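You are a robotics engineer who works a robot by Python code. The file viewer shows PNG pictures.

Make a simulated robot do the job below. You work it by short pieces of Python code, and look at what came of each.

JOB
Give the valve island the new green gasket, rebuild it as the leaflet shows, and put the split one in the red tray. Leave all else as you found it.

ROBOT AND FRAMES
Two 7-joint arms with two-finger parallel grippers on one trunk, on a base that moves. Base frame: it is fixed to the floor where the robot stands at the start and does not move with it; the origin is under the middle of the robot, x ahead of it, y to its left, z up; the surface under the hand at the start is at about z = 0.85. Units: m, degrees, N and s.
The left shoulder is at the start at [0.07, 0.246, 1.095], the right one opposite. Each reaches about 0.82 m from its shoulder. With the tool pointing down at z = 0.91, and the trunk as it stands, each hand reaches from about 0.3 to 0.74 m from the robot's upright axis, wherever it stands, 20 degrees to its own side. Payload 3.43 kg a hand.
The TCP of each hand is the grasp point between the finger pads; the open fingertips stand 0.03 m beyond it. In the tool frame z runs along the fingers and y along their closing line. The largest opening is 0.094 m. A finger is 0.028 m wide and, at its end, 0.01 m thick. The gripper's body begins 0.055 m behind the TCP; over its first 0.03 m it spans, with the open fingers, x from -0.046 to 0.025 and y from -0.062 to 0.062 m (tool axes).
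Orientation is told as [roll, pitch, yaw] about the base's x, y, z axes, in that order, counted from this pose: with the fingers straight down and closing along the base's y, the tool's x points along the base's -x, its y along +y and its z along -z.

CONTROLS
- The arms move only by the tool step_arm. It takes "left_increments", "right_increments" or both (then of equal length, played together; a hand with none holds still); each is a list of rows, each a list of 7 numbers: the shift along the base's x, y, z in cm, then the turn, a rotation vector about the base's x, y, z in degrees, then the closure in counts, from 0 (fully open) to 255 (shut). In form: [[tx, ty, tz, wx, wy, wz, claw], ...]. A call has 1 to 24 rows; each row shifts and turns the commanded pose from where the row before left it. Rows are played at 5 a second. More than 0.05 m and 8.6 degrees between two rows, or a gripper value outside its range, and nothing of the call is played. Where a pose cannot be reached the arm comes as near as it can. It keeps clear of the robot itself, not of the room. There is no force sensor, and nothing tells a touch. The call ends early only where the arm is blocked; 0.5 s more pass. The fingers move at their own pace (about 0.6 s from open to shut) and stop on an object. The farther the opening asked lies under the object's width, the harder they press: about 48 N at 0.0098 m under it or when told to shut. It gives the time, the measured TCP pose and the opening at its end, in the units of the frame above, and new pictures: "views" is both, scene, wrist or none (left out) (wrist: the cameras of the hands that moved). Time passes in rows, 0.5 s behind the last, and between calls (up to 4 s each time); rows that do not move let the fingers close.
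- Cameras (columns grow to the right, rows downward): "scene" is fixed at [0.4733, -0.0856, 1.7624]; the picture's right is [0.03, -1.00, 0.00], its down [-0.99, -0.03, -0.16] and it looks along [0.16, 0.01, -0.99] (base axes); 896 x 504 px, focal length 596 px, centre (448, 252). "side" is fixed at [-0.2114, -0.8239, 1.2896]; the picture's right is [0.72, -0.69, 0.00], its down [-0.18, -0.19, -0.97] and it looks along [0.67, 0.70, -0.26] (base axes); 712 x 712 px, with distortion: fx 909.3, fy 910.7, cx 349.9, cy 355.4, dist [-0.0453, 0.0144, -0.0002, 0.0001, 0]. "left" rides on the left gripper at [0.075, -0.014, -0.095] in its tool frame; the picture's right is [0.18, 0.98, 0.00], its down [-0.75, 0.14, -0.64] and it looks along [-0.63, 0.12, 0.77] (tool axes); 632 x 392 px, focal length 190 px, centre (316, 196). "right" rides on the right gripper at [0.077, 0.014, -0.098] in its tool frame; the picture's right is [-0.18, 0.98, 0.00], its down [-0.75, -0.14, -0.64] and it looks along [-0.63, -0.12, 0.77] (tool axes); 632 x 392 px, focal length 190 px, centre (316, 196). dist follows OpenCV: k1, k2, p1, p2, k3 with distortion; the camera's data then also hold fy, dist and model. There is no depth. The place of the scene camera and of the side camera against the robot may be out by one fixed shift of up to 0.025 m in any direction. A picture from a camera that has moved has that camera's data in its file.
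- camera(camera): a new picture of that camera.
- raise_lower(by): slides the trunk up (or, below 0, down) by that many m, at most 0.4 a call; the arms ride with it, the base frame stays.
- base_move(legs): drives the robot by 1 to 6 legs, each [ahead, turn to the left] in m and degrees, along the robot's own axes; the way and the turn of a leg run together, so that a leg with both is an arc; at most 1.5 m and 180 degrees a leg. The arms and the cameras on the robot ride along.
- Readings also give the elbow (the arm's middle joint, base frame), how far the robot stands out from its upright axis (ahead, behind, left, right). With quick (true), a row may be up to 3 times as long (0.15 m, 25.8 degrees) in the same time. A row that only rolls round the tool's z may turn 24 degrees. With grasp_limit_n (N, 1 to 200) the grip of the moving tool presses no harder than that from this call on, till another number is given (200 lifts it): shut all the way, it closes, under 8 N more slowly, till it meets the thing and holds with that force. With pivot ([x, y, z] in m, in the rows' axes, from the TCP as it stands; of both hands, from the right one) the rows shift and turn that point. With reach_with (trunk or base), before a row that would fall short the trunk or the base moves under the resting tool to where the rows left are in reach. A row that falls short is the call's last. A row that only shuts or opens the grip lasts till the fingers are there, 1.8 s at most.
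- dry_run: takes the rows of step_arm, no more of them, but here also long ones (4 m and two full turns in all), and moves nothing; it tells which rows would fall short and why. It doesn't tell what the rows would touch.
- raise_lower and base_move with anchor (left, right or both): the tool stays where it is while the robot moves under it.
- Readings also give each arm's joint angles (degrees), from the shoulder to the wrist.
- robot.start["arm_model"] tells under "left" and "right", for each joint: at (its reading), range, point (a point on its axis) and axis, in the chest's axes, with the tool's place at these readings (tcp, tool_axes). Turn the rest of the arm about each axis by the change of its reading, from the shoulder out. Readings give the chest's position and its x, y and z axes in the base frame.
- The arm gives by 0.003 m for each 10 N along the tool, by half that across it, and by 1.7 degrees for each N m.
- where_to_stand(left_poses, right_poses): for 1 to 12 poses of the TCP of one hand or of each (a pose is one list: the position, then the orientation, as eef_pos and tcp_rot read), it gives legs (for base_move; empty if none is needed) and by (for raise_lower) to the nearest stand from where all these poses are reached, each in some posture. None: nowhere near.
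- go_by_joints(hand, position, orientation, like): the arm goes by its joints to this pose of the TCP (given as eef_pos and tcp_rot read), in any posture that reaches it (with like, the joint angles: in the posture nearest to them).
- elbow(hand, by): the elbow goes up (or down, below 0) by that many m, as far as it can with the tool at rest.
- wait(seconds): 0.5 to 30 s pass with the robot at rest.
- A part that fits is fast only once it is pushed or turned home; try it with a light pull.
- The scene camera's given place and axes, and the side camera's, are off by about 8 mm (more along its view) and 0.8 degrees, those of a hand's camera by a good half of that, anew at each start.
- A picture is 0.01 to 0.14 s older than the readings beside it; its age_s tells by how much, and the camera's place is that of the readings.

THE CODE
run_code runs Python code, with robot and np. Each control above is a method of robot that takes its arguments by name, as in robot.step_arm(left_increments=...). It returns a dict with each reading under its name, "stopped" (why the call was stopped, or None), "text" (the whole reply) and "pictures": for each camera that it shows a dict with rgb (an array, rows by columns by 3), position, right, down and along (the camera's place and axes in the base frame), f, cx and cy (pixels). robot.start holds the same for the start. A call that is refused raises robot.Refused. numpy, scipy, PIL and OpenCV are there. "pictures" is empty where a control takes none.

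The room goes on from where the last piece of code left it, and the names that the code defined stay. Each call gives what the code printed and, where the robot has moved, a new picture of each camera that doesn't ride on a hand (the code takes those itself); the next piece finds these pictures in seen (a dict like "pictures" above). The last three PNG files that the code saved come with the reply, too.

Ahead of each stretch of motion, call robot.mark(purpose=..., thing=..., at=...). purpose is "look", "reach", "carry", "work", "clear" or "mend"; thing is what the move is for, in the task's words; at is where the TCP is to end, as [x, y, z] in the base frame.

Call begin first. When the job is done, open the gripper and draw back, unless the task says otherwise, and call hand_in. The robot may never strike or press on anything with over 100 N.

Request:
begin()

```text
The code runs in /workdir/runs/start0.
t: 0.0
left_eef_pos: [0.3457, 0.0982, 1.1124]
left_tcp_rot: [0.0, 0.0, 0.0]
left_finger_gap: 0.0939
left_joint angles: [147.2, 38.7, 69.4, 117.9, 102.5, 106.3, -143.8]
left_elbow: [0.2076, 0.4076, 1.2948]
right_eef_pos: [0.3854, -0.2955, 1.099]
right_tcp_rot: [-0.1, 0.0, 0.1]
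right_finger_gap: 0.094
right_joint angles: [169.6, 62.4, 35.6, 118.0, -15.0, -118.2, 80.9]
right_elbow: [0.1236, -0.4949, 1.2382]
trunk travel left (down, up): [-0.675, 0.165]
robot x, y, heading: [-0.0011, -0.0006, -0.2]
stands out: [0.438, 0.272, 0.477, 0.574]
chest position: [0.0003, -0.0008, 1.0943]
chest axes: [[1.0, 0.0, -0.0001], [0.0, 1.0, 0.0001], [0.0001, -0.0001, 1.0]]
at 0 s; pictures: scene, side
```

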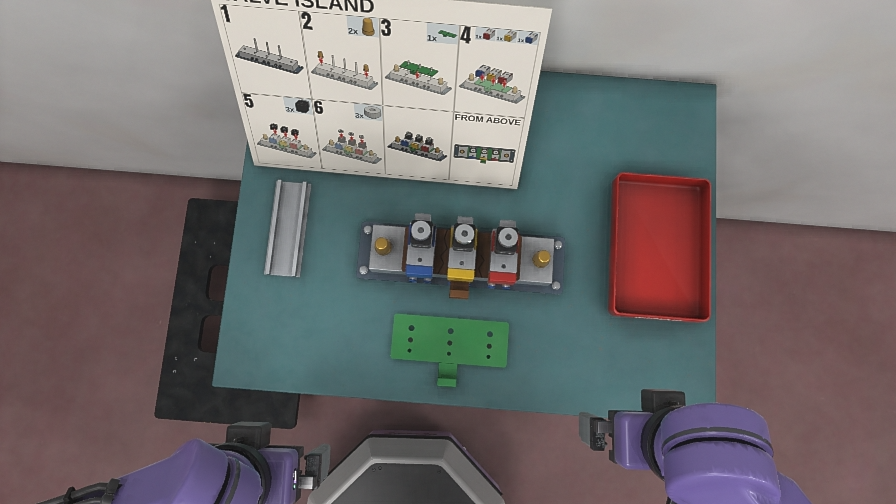

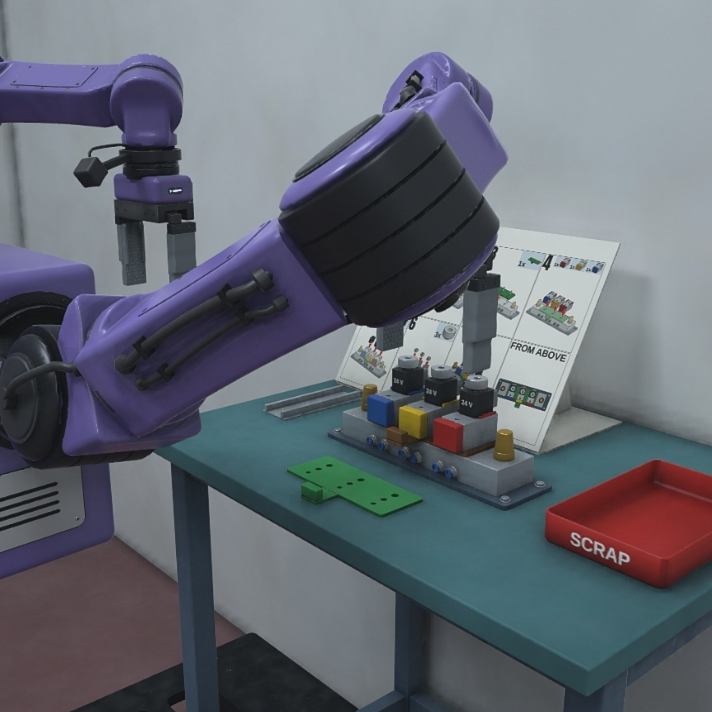

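```python
from PIL import Image
import cv2, json
print(robot.start.keys())
P=robot.start['pictures']
for k,v in P.items():
    print(k,{a:b for a,b in v.items() if a!='rgb'})
def crop(img,box,s,name):
    im=Image.fromarray(img).crop(box); im=im.resize((int(im.width*s),int(im.height*s)),Image.LANCZOS); im.save(name)
crop(P['scene']['rgb'],(200,0,560,200),4,'a.png')
crop(P['scene']['rgb'],(340,195,580,400),5,'b.png')
crop(P['side']['rgb'],(250,210,640,540),3.5,'c.png')
print(robot.start['arm_model'])
```

```text
dict_keys(['stopped', 'text', 't', 'left_eef_pos', 'left_tcp_rot', 'left_finger_gap', 'left_joint angles', 'left_elbow', 'right_eef_pos', 'right_tcp_rot', 'right_finger_gap', 'right_joint angles', 'right_elbow', 'trunk travel left (down, up)', 'robot x, y, heading', 'stands out', 'chest position', 'chest axes', 'pictures', 'arm_model'])
scene {'position': array([ 0.4733, -0.0856,  1.7624]), 'right': array([ 0.032 , -0.9995,  0.    ]), 'down': array([-0.9863, -0.0315, -0.1621]), 'along': array([ 0.162 ,  0.0052, -0.9868]), 'f': 596.5, 'cx': 448.0, 'cy': 252.0, 'age_s': 0.048}
right {'position': array([ 0.3086, -0.2818,  1.198 ]), 'right': array([0.1837, 0.9829, 0.0015]), 'down': array([ 0.7538, -0.1418,  0.6416]), 'along': array([ 0.631 , -0.1167, -0.767 ]), 'f': 190.5, 'cx': 316.0, 'cy': 196.0, 'age_s': 0.041}
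left {'position': array([0.27  , 0.0849, 1.2058]), 'right': array([-1.836e-01,  9.830e-01, -8.000e-04]), 'down': array([0.7537, 0.1413, 0.6419]), 'along': array([ 0.6311,  0.1172, -0.7668]), 'f': 190.5, 'cx': 316.0, 'cy': 196.0, 'age_s': 0.023}
side {'position': array([-0.2114, -0.8239,  1.2896]), 'right': array([ 0.7213, -0.6926,  0.    ]), 'down': array([-0.1805, -0.188 , -0.9655]), 'along': array([ 0.6687,  0.6964, -0.2606]), 'f': 909.3, 'cx': 349.9, 'cy': 355.4, 'fy': 910.7, 'dist': array([-0.0453,  0.0144, -0.0002,  0.0001,  0.    ]), 'model': 'radial', 'age_s': 0.07}
{'left': {'at': [147.23, 38.68, 69.43, 117.88, 102.51, 106.26, -143.81], 'range': [[-66.0, 170.0], [-23.0, 147.0], [-147.0, 147.0], [2.0, 144.0], [-164.0, 164.0], [-164.0, 164.0], [-172.0, 172.0]], 'point': [[0.0699, 0.1772, 0.0001], [0.0699, 0.2464, 0.0001], [0.1066, 0.3007, 0.0571], [0.2104, 0.4057, 0.1991], [0.2667, 0.3115, 0.2162], [0.3448, 0.0981, 0.2071], [0.3448, 0.0981, 0.1521]], 'axis': [[0.0, -1.0, 0.0001], [-0.8409, 0.0, 0.5411], [-0.4224, -0.625, -0.6564], [0.6684, 0.2743, -0.6913], [-0.3436, 0.9383, 0.0401], [0.5112, 0.6989, 0.5002], [-0.0002, 0.0001, 1.0]], 'slides': [False, False, False, False, False, False, False], 'tcp': [0.3449, 0.0981, 0.0171], 'tool_axes': [[-1.0, -0.0001, -0.0002], [-0.0001, 1.0, -0.0001], [0.0002, -0.0001, -1.0]]}, 'right': {'at': [169.6, 62.43, 35.61, 117.98, -15.04, -118.2, 80.89], 'range': [[-66.0, 170.0], [-23.0, 147.0], [-147.0, 147.0], [2.0, 144.0], [-164.0, 164.0], [-164.0, 164.0], [-172.0, 172.0]], 'point': [[0.0699, -0.177, 0.0001], [0.0699, -0.2462, 0.0001], [0.0771, -0.3232, 0.0396], [0.1205, -0.4948, 0.1426], [0.2153, -0.4443, 0.1709], [0.3857, -0.2956, 0.1948], [0.3858, -0.2956, 0.1398]], 'axis': [[0.0, -1.0, 0.0001], [0.9836, 0.0, -0.1804], [0.0835,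 -0.8864, 0.4554], [-0.4428, 0.3764, 0.8138], [0.7492, 0.6539, 0.1052], [0.8557, -0.1352, -0.4995], [0.0009, 0.0006, -1.0]], 'slides': [False, False, False, False, False, False, False], 'tcp': [0.3859, -0.2955, 0.0048], 'tool_axes': [[-1.0, -0.0018, -0.0009], [-0.0018, 1.0, 0.0006], [0.0009, 0.0006, -1.0]]}}
at 0 s; pictures: a.png, b.png, c.png
```

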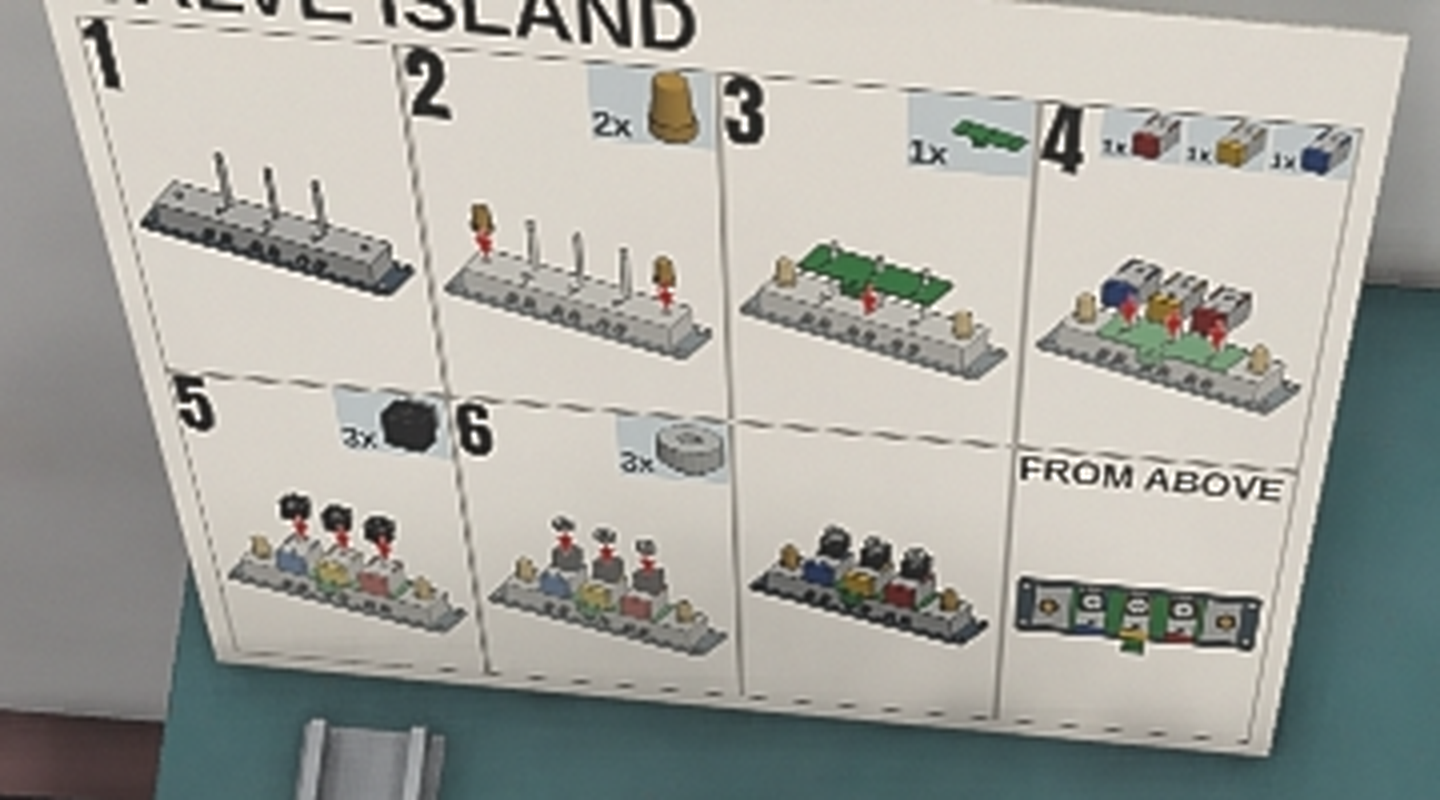

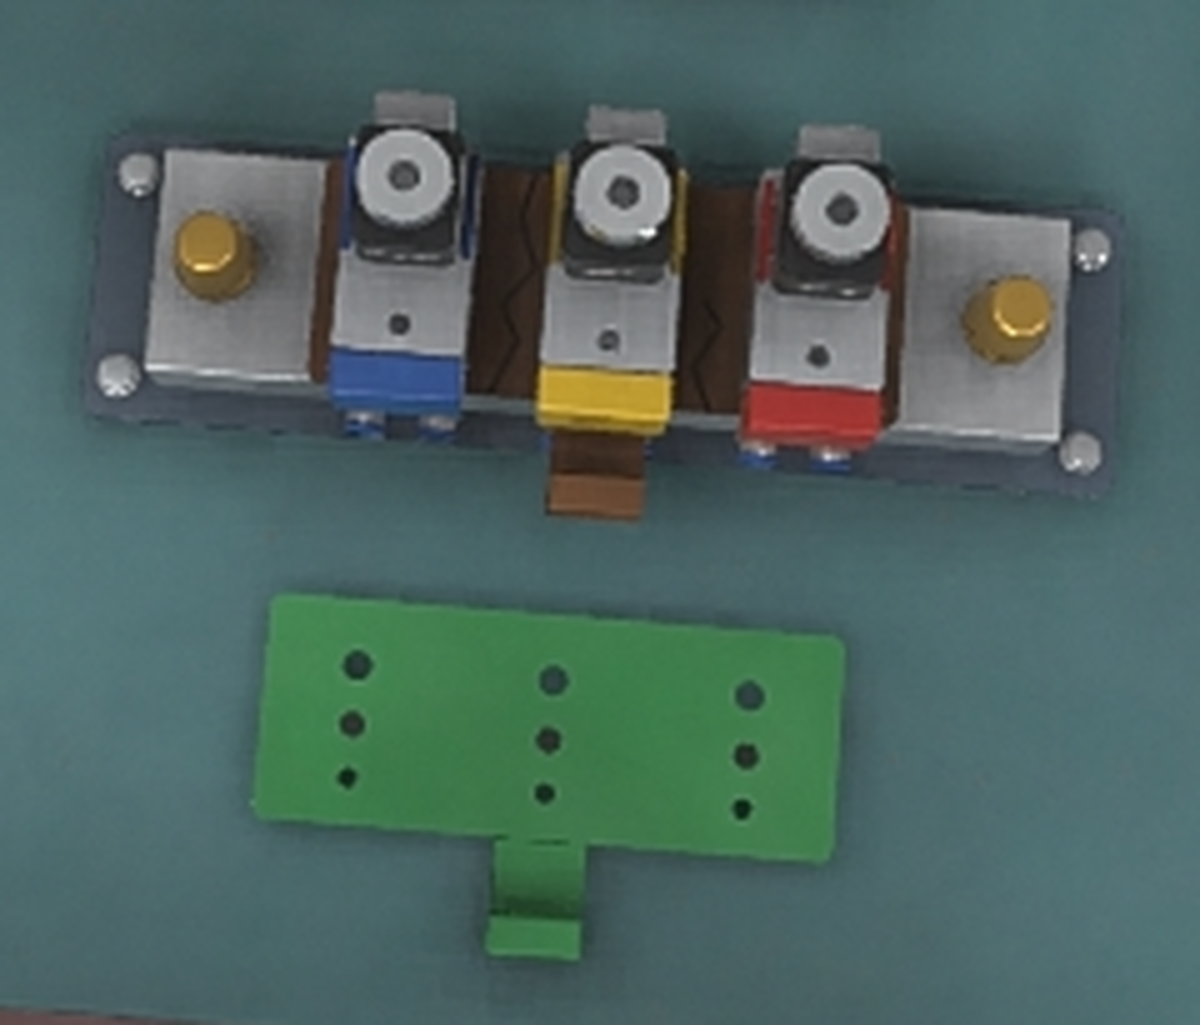

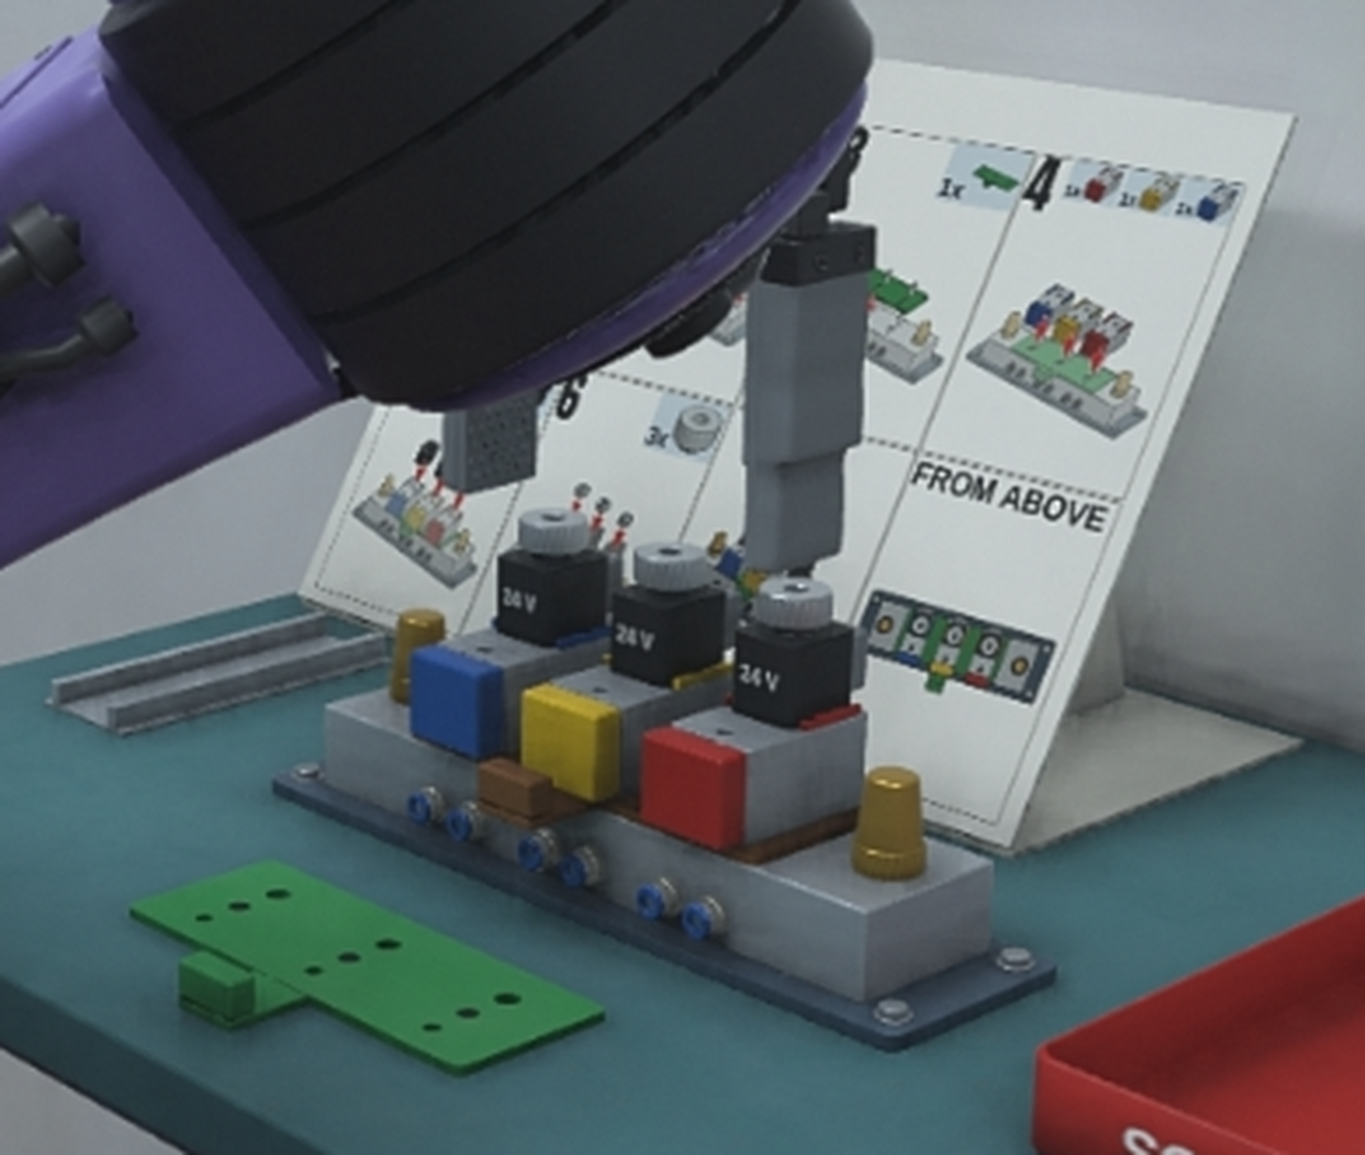

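```python
crop(P['left']['rgb'],(0,0,632,392),2,'a.png')
crop(P['right']['rgb'],(0,0,632,392),2,'b.png')
crop(P['scene']['rgb'],(300,90,540,190),6,'c.png')
```

```text
at 0 s; pictures: a.png, b.png, c.png
```

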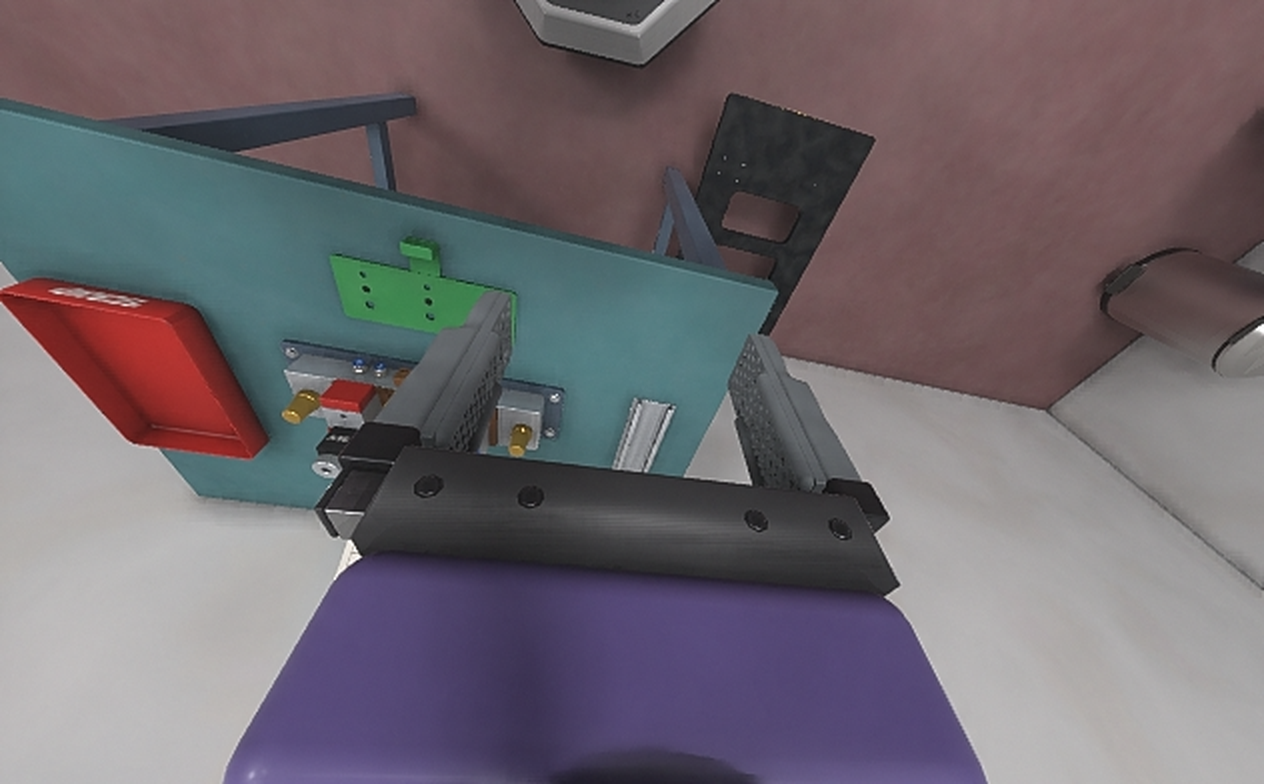

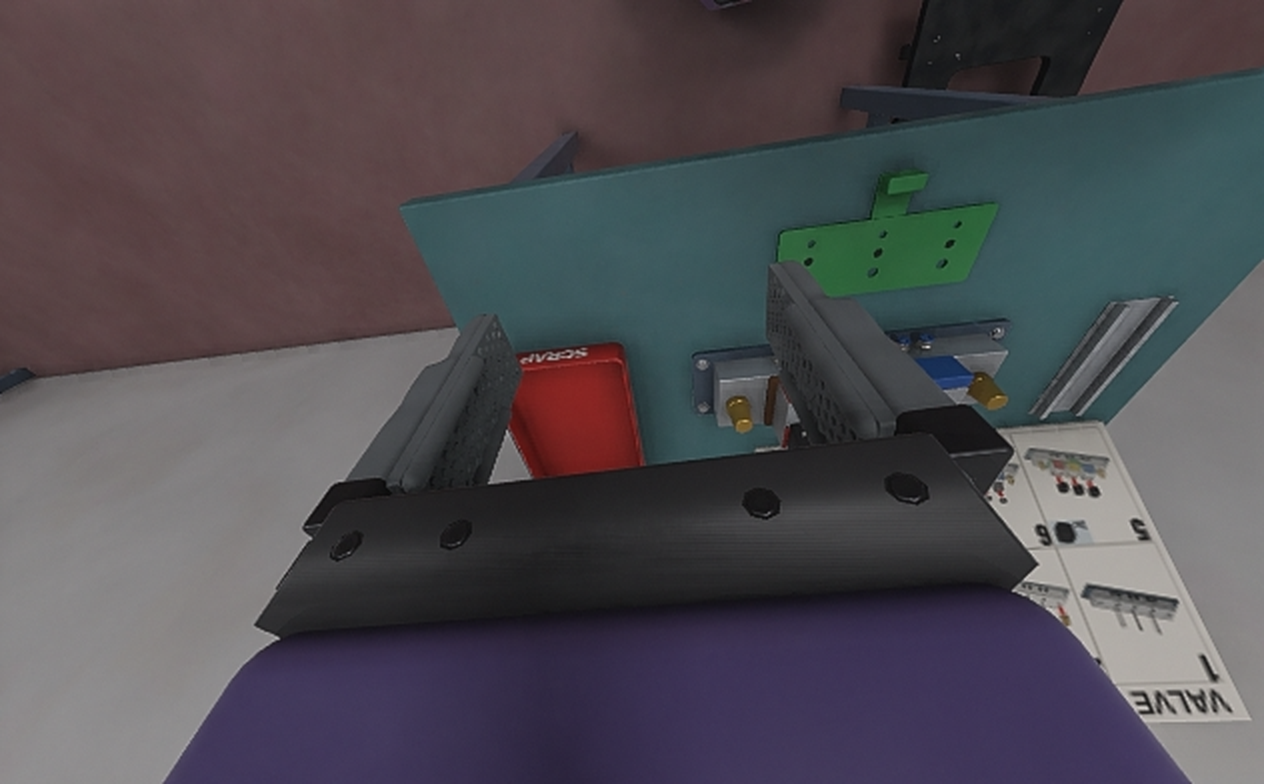

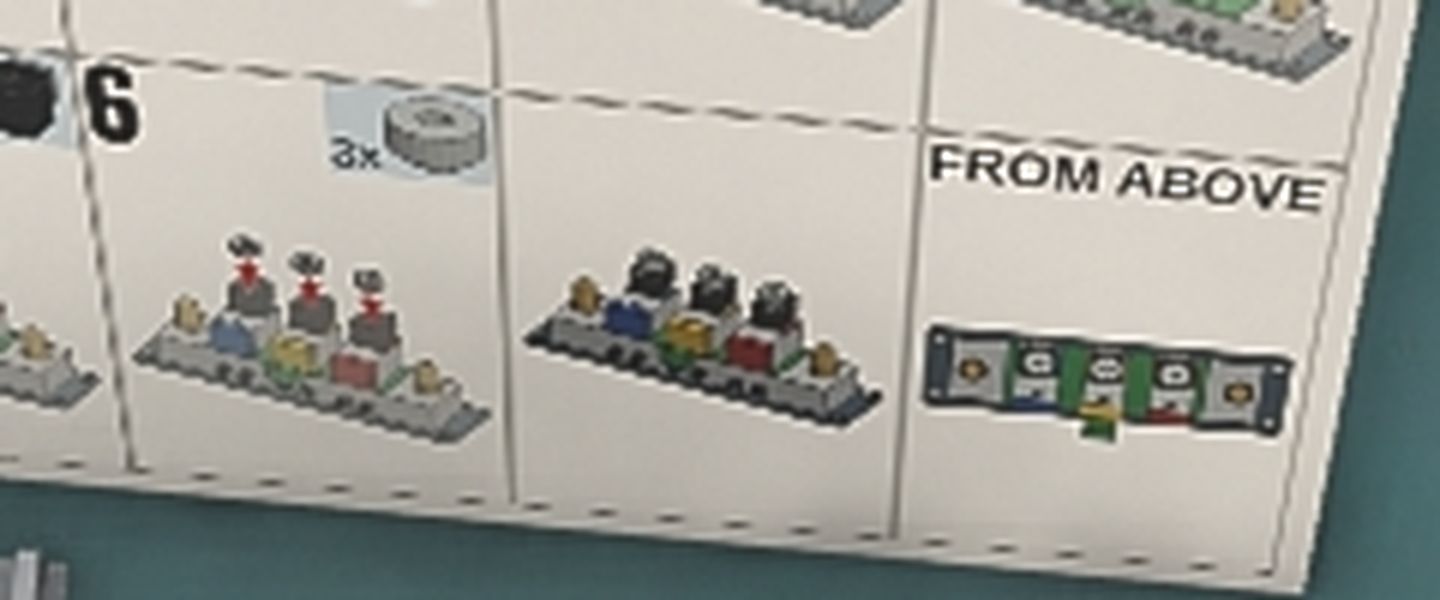

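```python
from scipy.spatial.transform import Rotation as Rot
from scipy.optimize import least_squares
from PIL import ImageDraw
import copy, pickle
np.set_printoptions(precision=4,suppress=True,linewidth=160)
def shot(cam,n=4):
    ps=[robot.camera(camera=cam) for _ in range(n)]
    p=dict(ps[-1]['pictures'][cam]); 
    p['rgb']=np.mean([q['pictures'][cam]['rgb'].astype(float) for q in ps],0).round().astype(np.uint8)
    p['rd']={k:v for k,v in ps[-1].items() if k not in('pictures','text')}
    p['cam']=cam
    return p
def zoom(p,box,s,name,pts=None,grid=10,gain=1.0,lines=None):
    img=p['rgb'] if isinstance(p,dict) else p
    if gain!=1: img=np.clip(255*(img/255.)**(1/gain),0,255).astype(np.uint8)
    im=Image.fromarray(img).crop(box); im=im.resize((int(im.width*s),int(im.height*s)),Image.BICUBIC)
    d=ImageDraw.Draw(im)
    # coordinates: continuous, pixel i covers [i,i+1)
    if grid:
        for x in range((box[0]//grid+1)*grid,box[2],grid):
            d.line([((x-box[0])*s,0),((x-box[0])*s,8)],fill=(255,255,0)); d.text(((x-box[0])*s+2,8),str(x),fill=(255,255,0))
        for y in range((box[1]//grid+1)*grid,box[3],grid):
            d.line([(0,(y-box[1])*s),(8,(y-box[1])*s)],fill=(255,255,0)); d.text((10,(y-box[1])*s-5),str(y),fill=(255,255,0))
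    if lines is not None:
        for L in lines:
            d.line([((u-box[0])*s,(v-box[1])*s) for u,v in L],fill=(255,0,255),width=1)
    if pts is not None:
        for u,v in pts:
            X=(u-box[0])*s;Y=(v-box[1])*s
            d.line([(X-5,Y),(X+5,Y)],fill=(255,0,255));d.line([(X,Y-5),(X,Y+5)],fill=(255,0,255))
    if name: im.save(name)
    return im
S0={c:shot(c,6) for c in ['scene','side','left','right']}
print(S0['scene']['rd']['t'])
print(np.abs(S0['scene']['rgb'].astype(float)-P['scene']['rgb']).mean())
zoom(S0['scene'],(350,205,574,395),6,'a.png')
zoom(S0['side'],(280,345,560,525),5,'b.png')
zoom(S0['left'],(130,105,300,250),8,'c.png')
```

```text
Traceback (most recent call last):
  File "code3", line 35, in <module>
    print(S0['scene']['rd']['t'])
          ~~~~~~~~~~~~~~~~~^^^^^
KeyError: 't'
at 0 s; pictures: none, as the robot has not moved
```

```python
print(S0['scene']['rd'])
print(np.abs(S0['scene']['rgb'].astype(float)-P['scene']['rgb']).mean())
zoom(S0['scene'],(350,205,574,395),6,'a.png')
zoom(S0['side'],(280,345,560,525),5,'b.png')
zoom(S0['left'],(130,105,300,250),8,'c.png')
```

```text
{'stopped': None, 'taken': ''}
0.6464983997071051
at 0 s; pictures: a.png, b.png, c.png
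```

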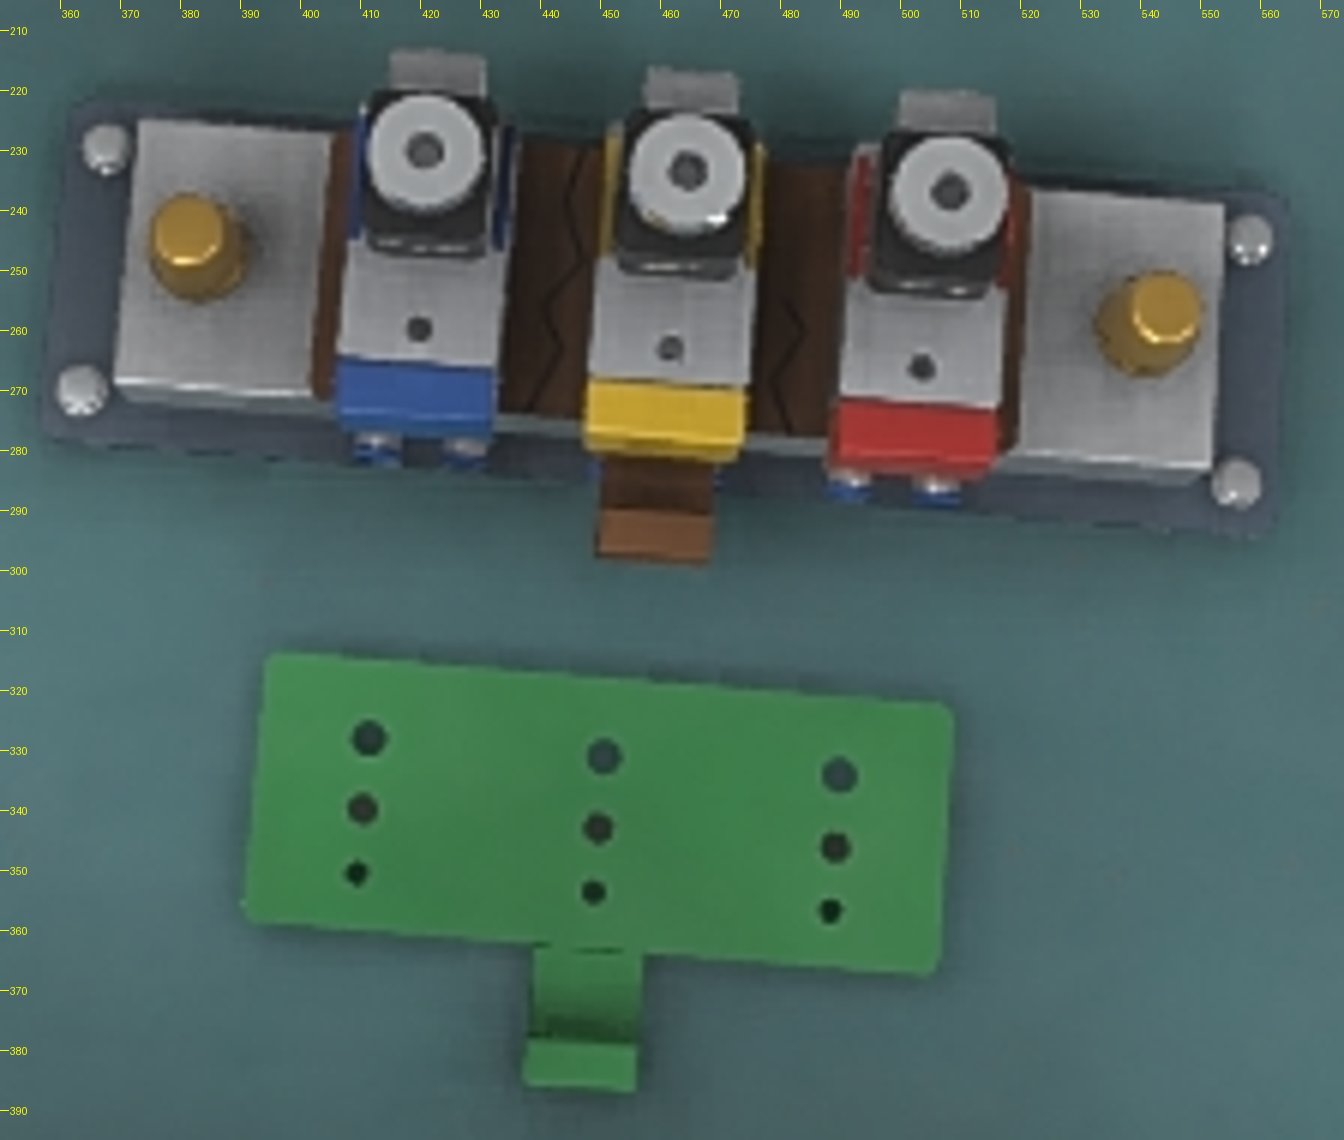

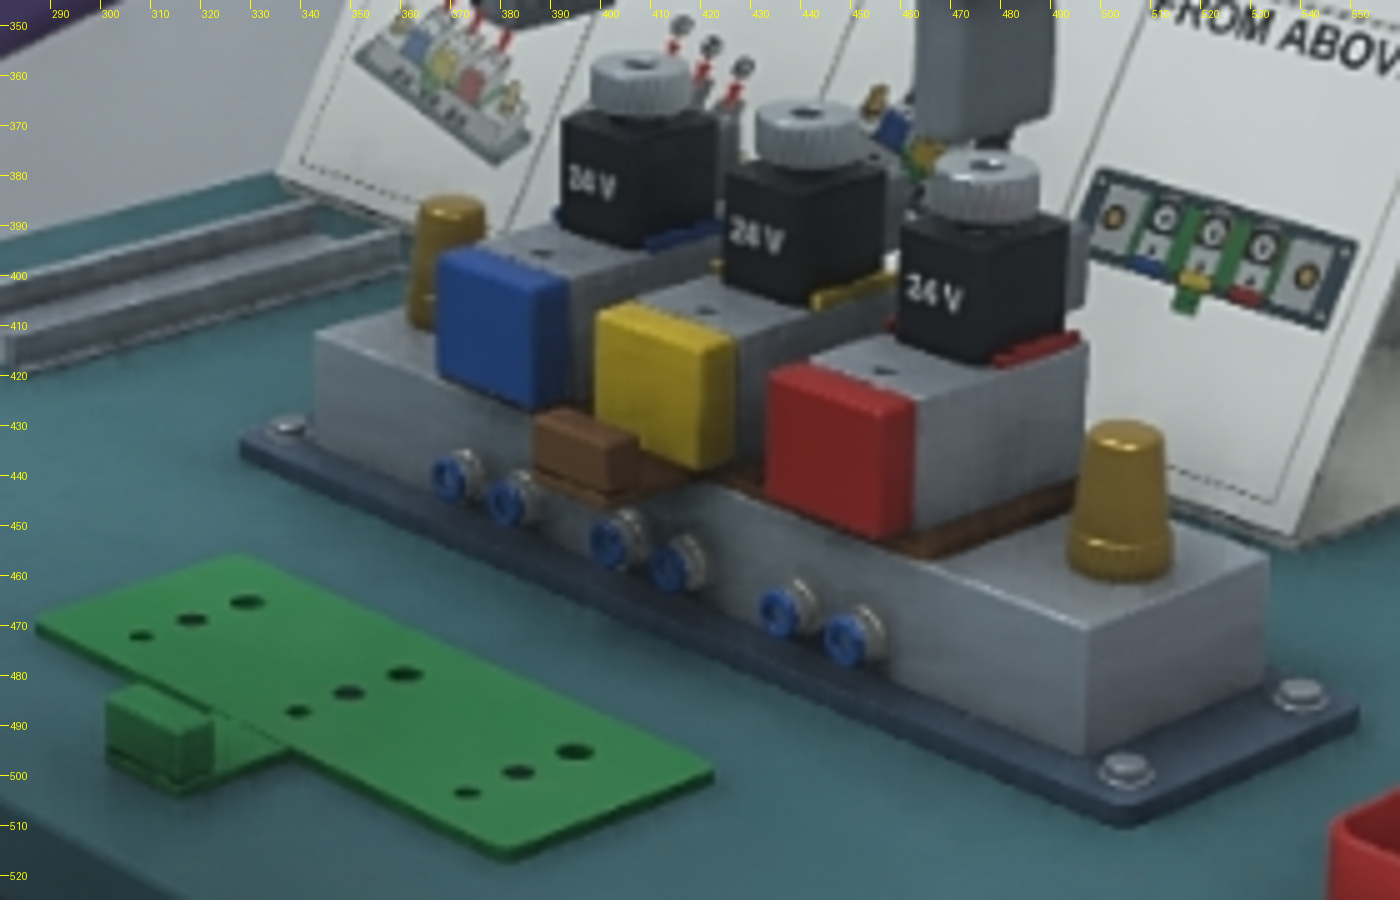

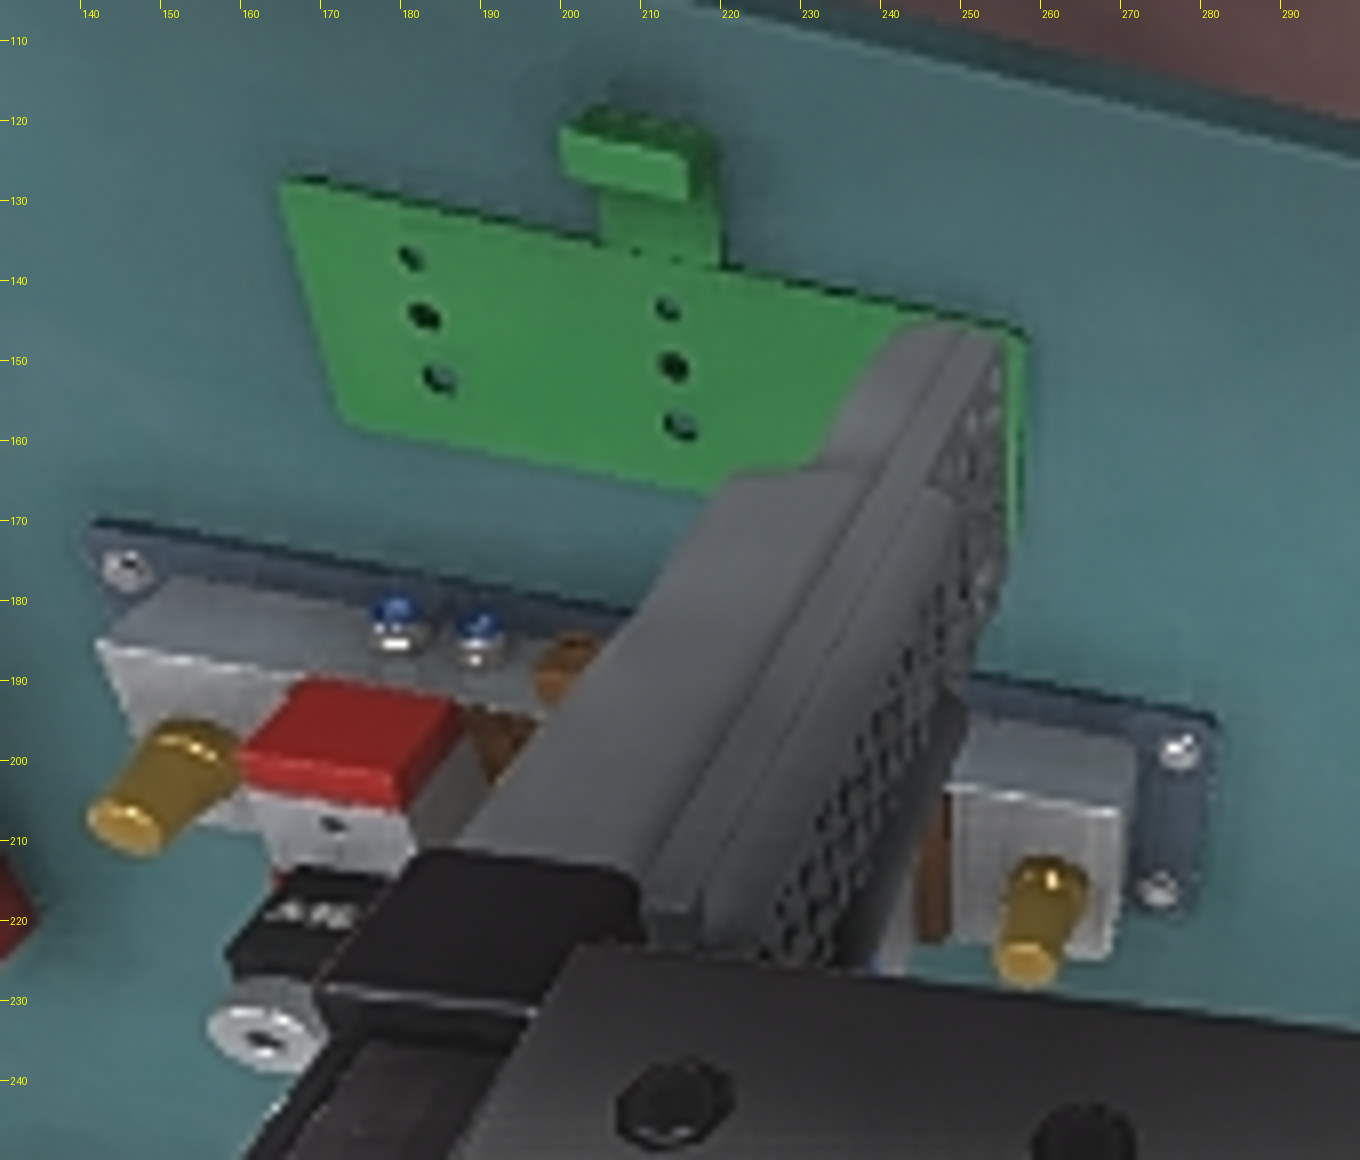

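```python
zoom(S0['right'],(340,75,520,225),7,'a.png')
zoom(S0['side'],(0,300,712,712),2,'b.png',grid=50)
zoom(S0['scene'],(190,40,740,440),2.5,'c.png',grid=50)
```

```text
at 0 s; pictures: a.png, b.png, c.png
```

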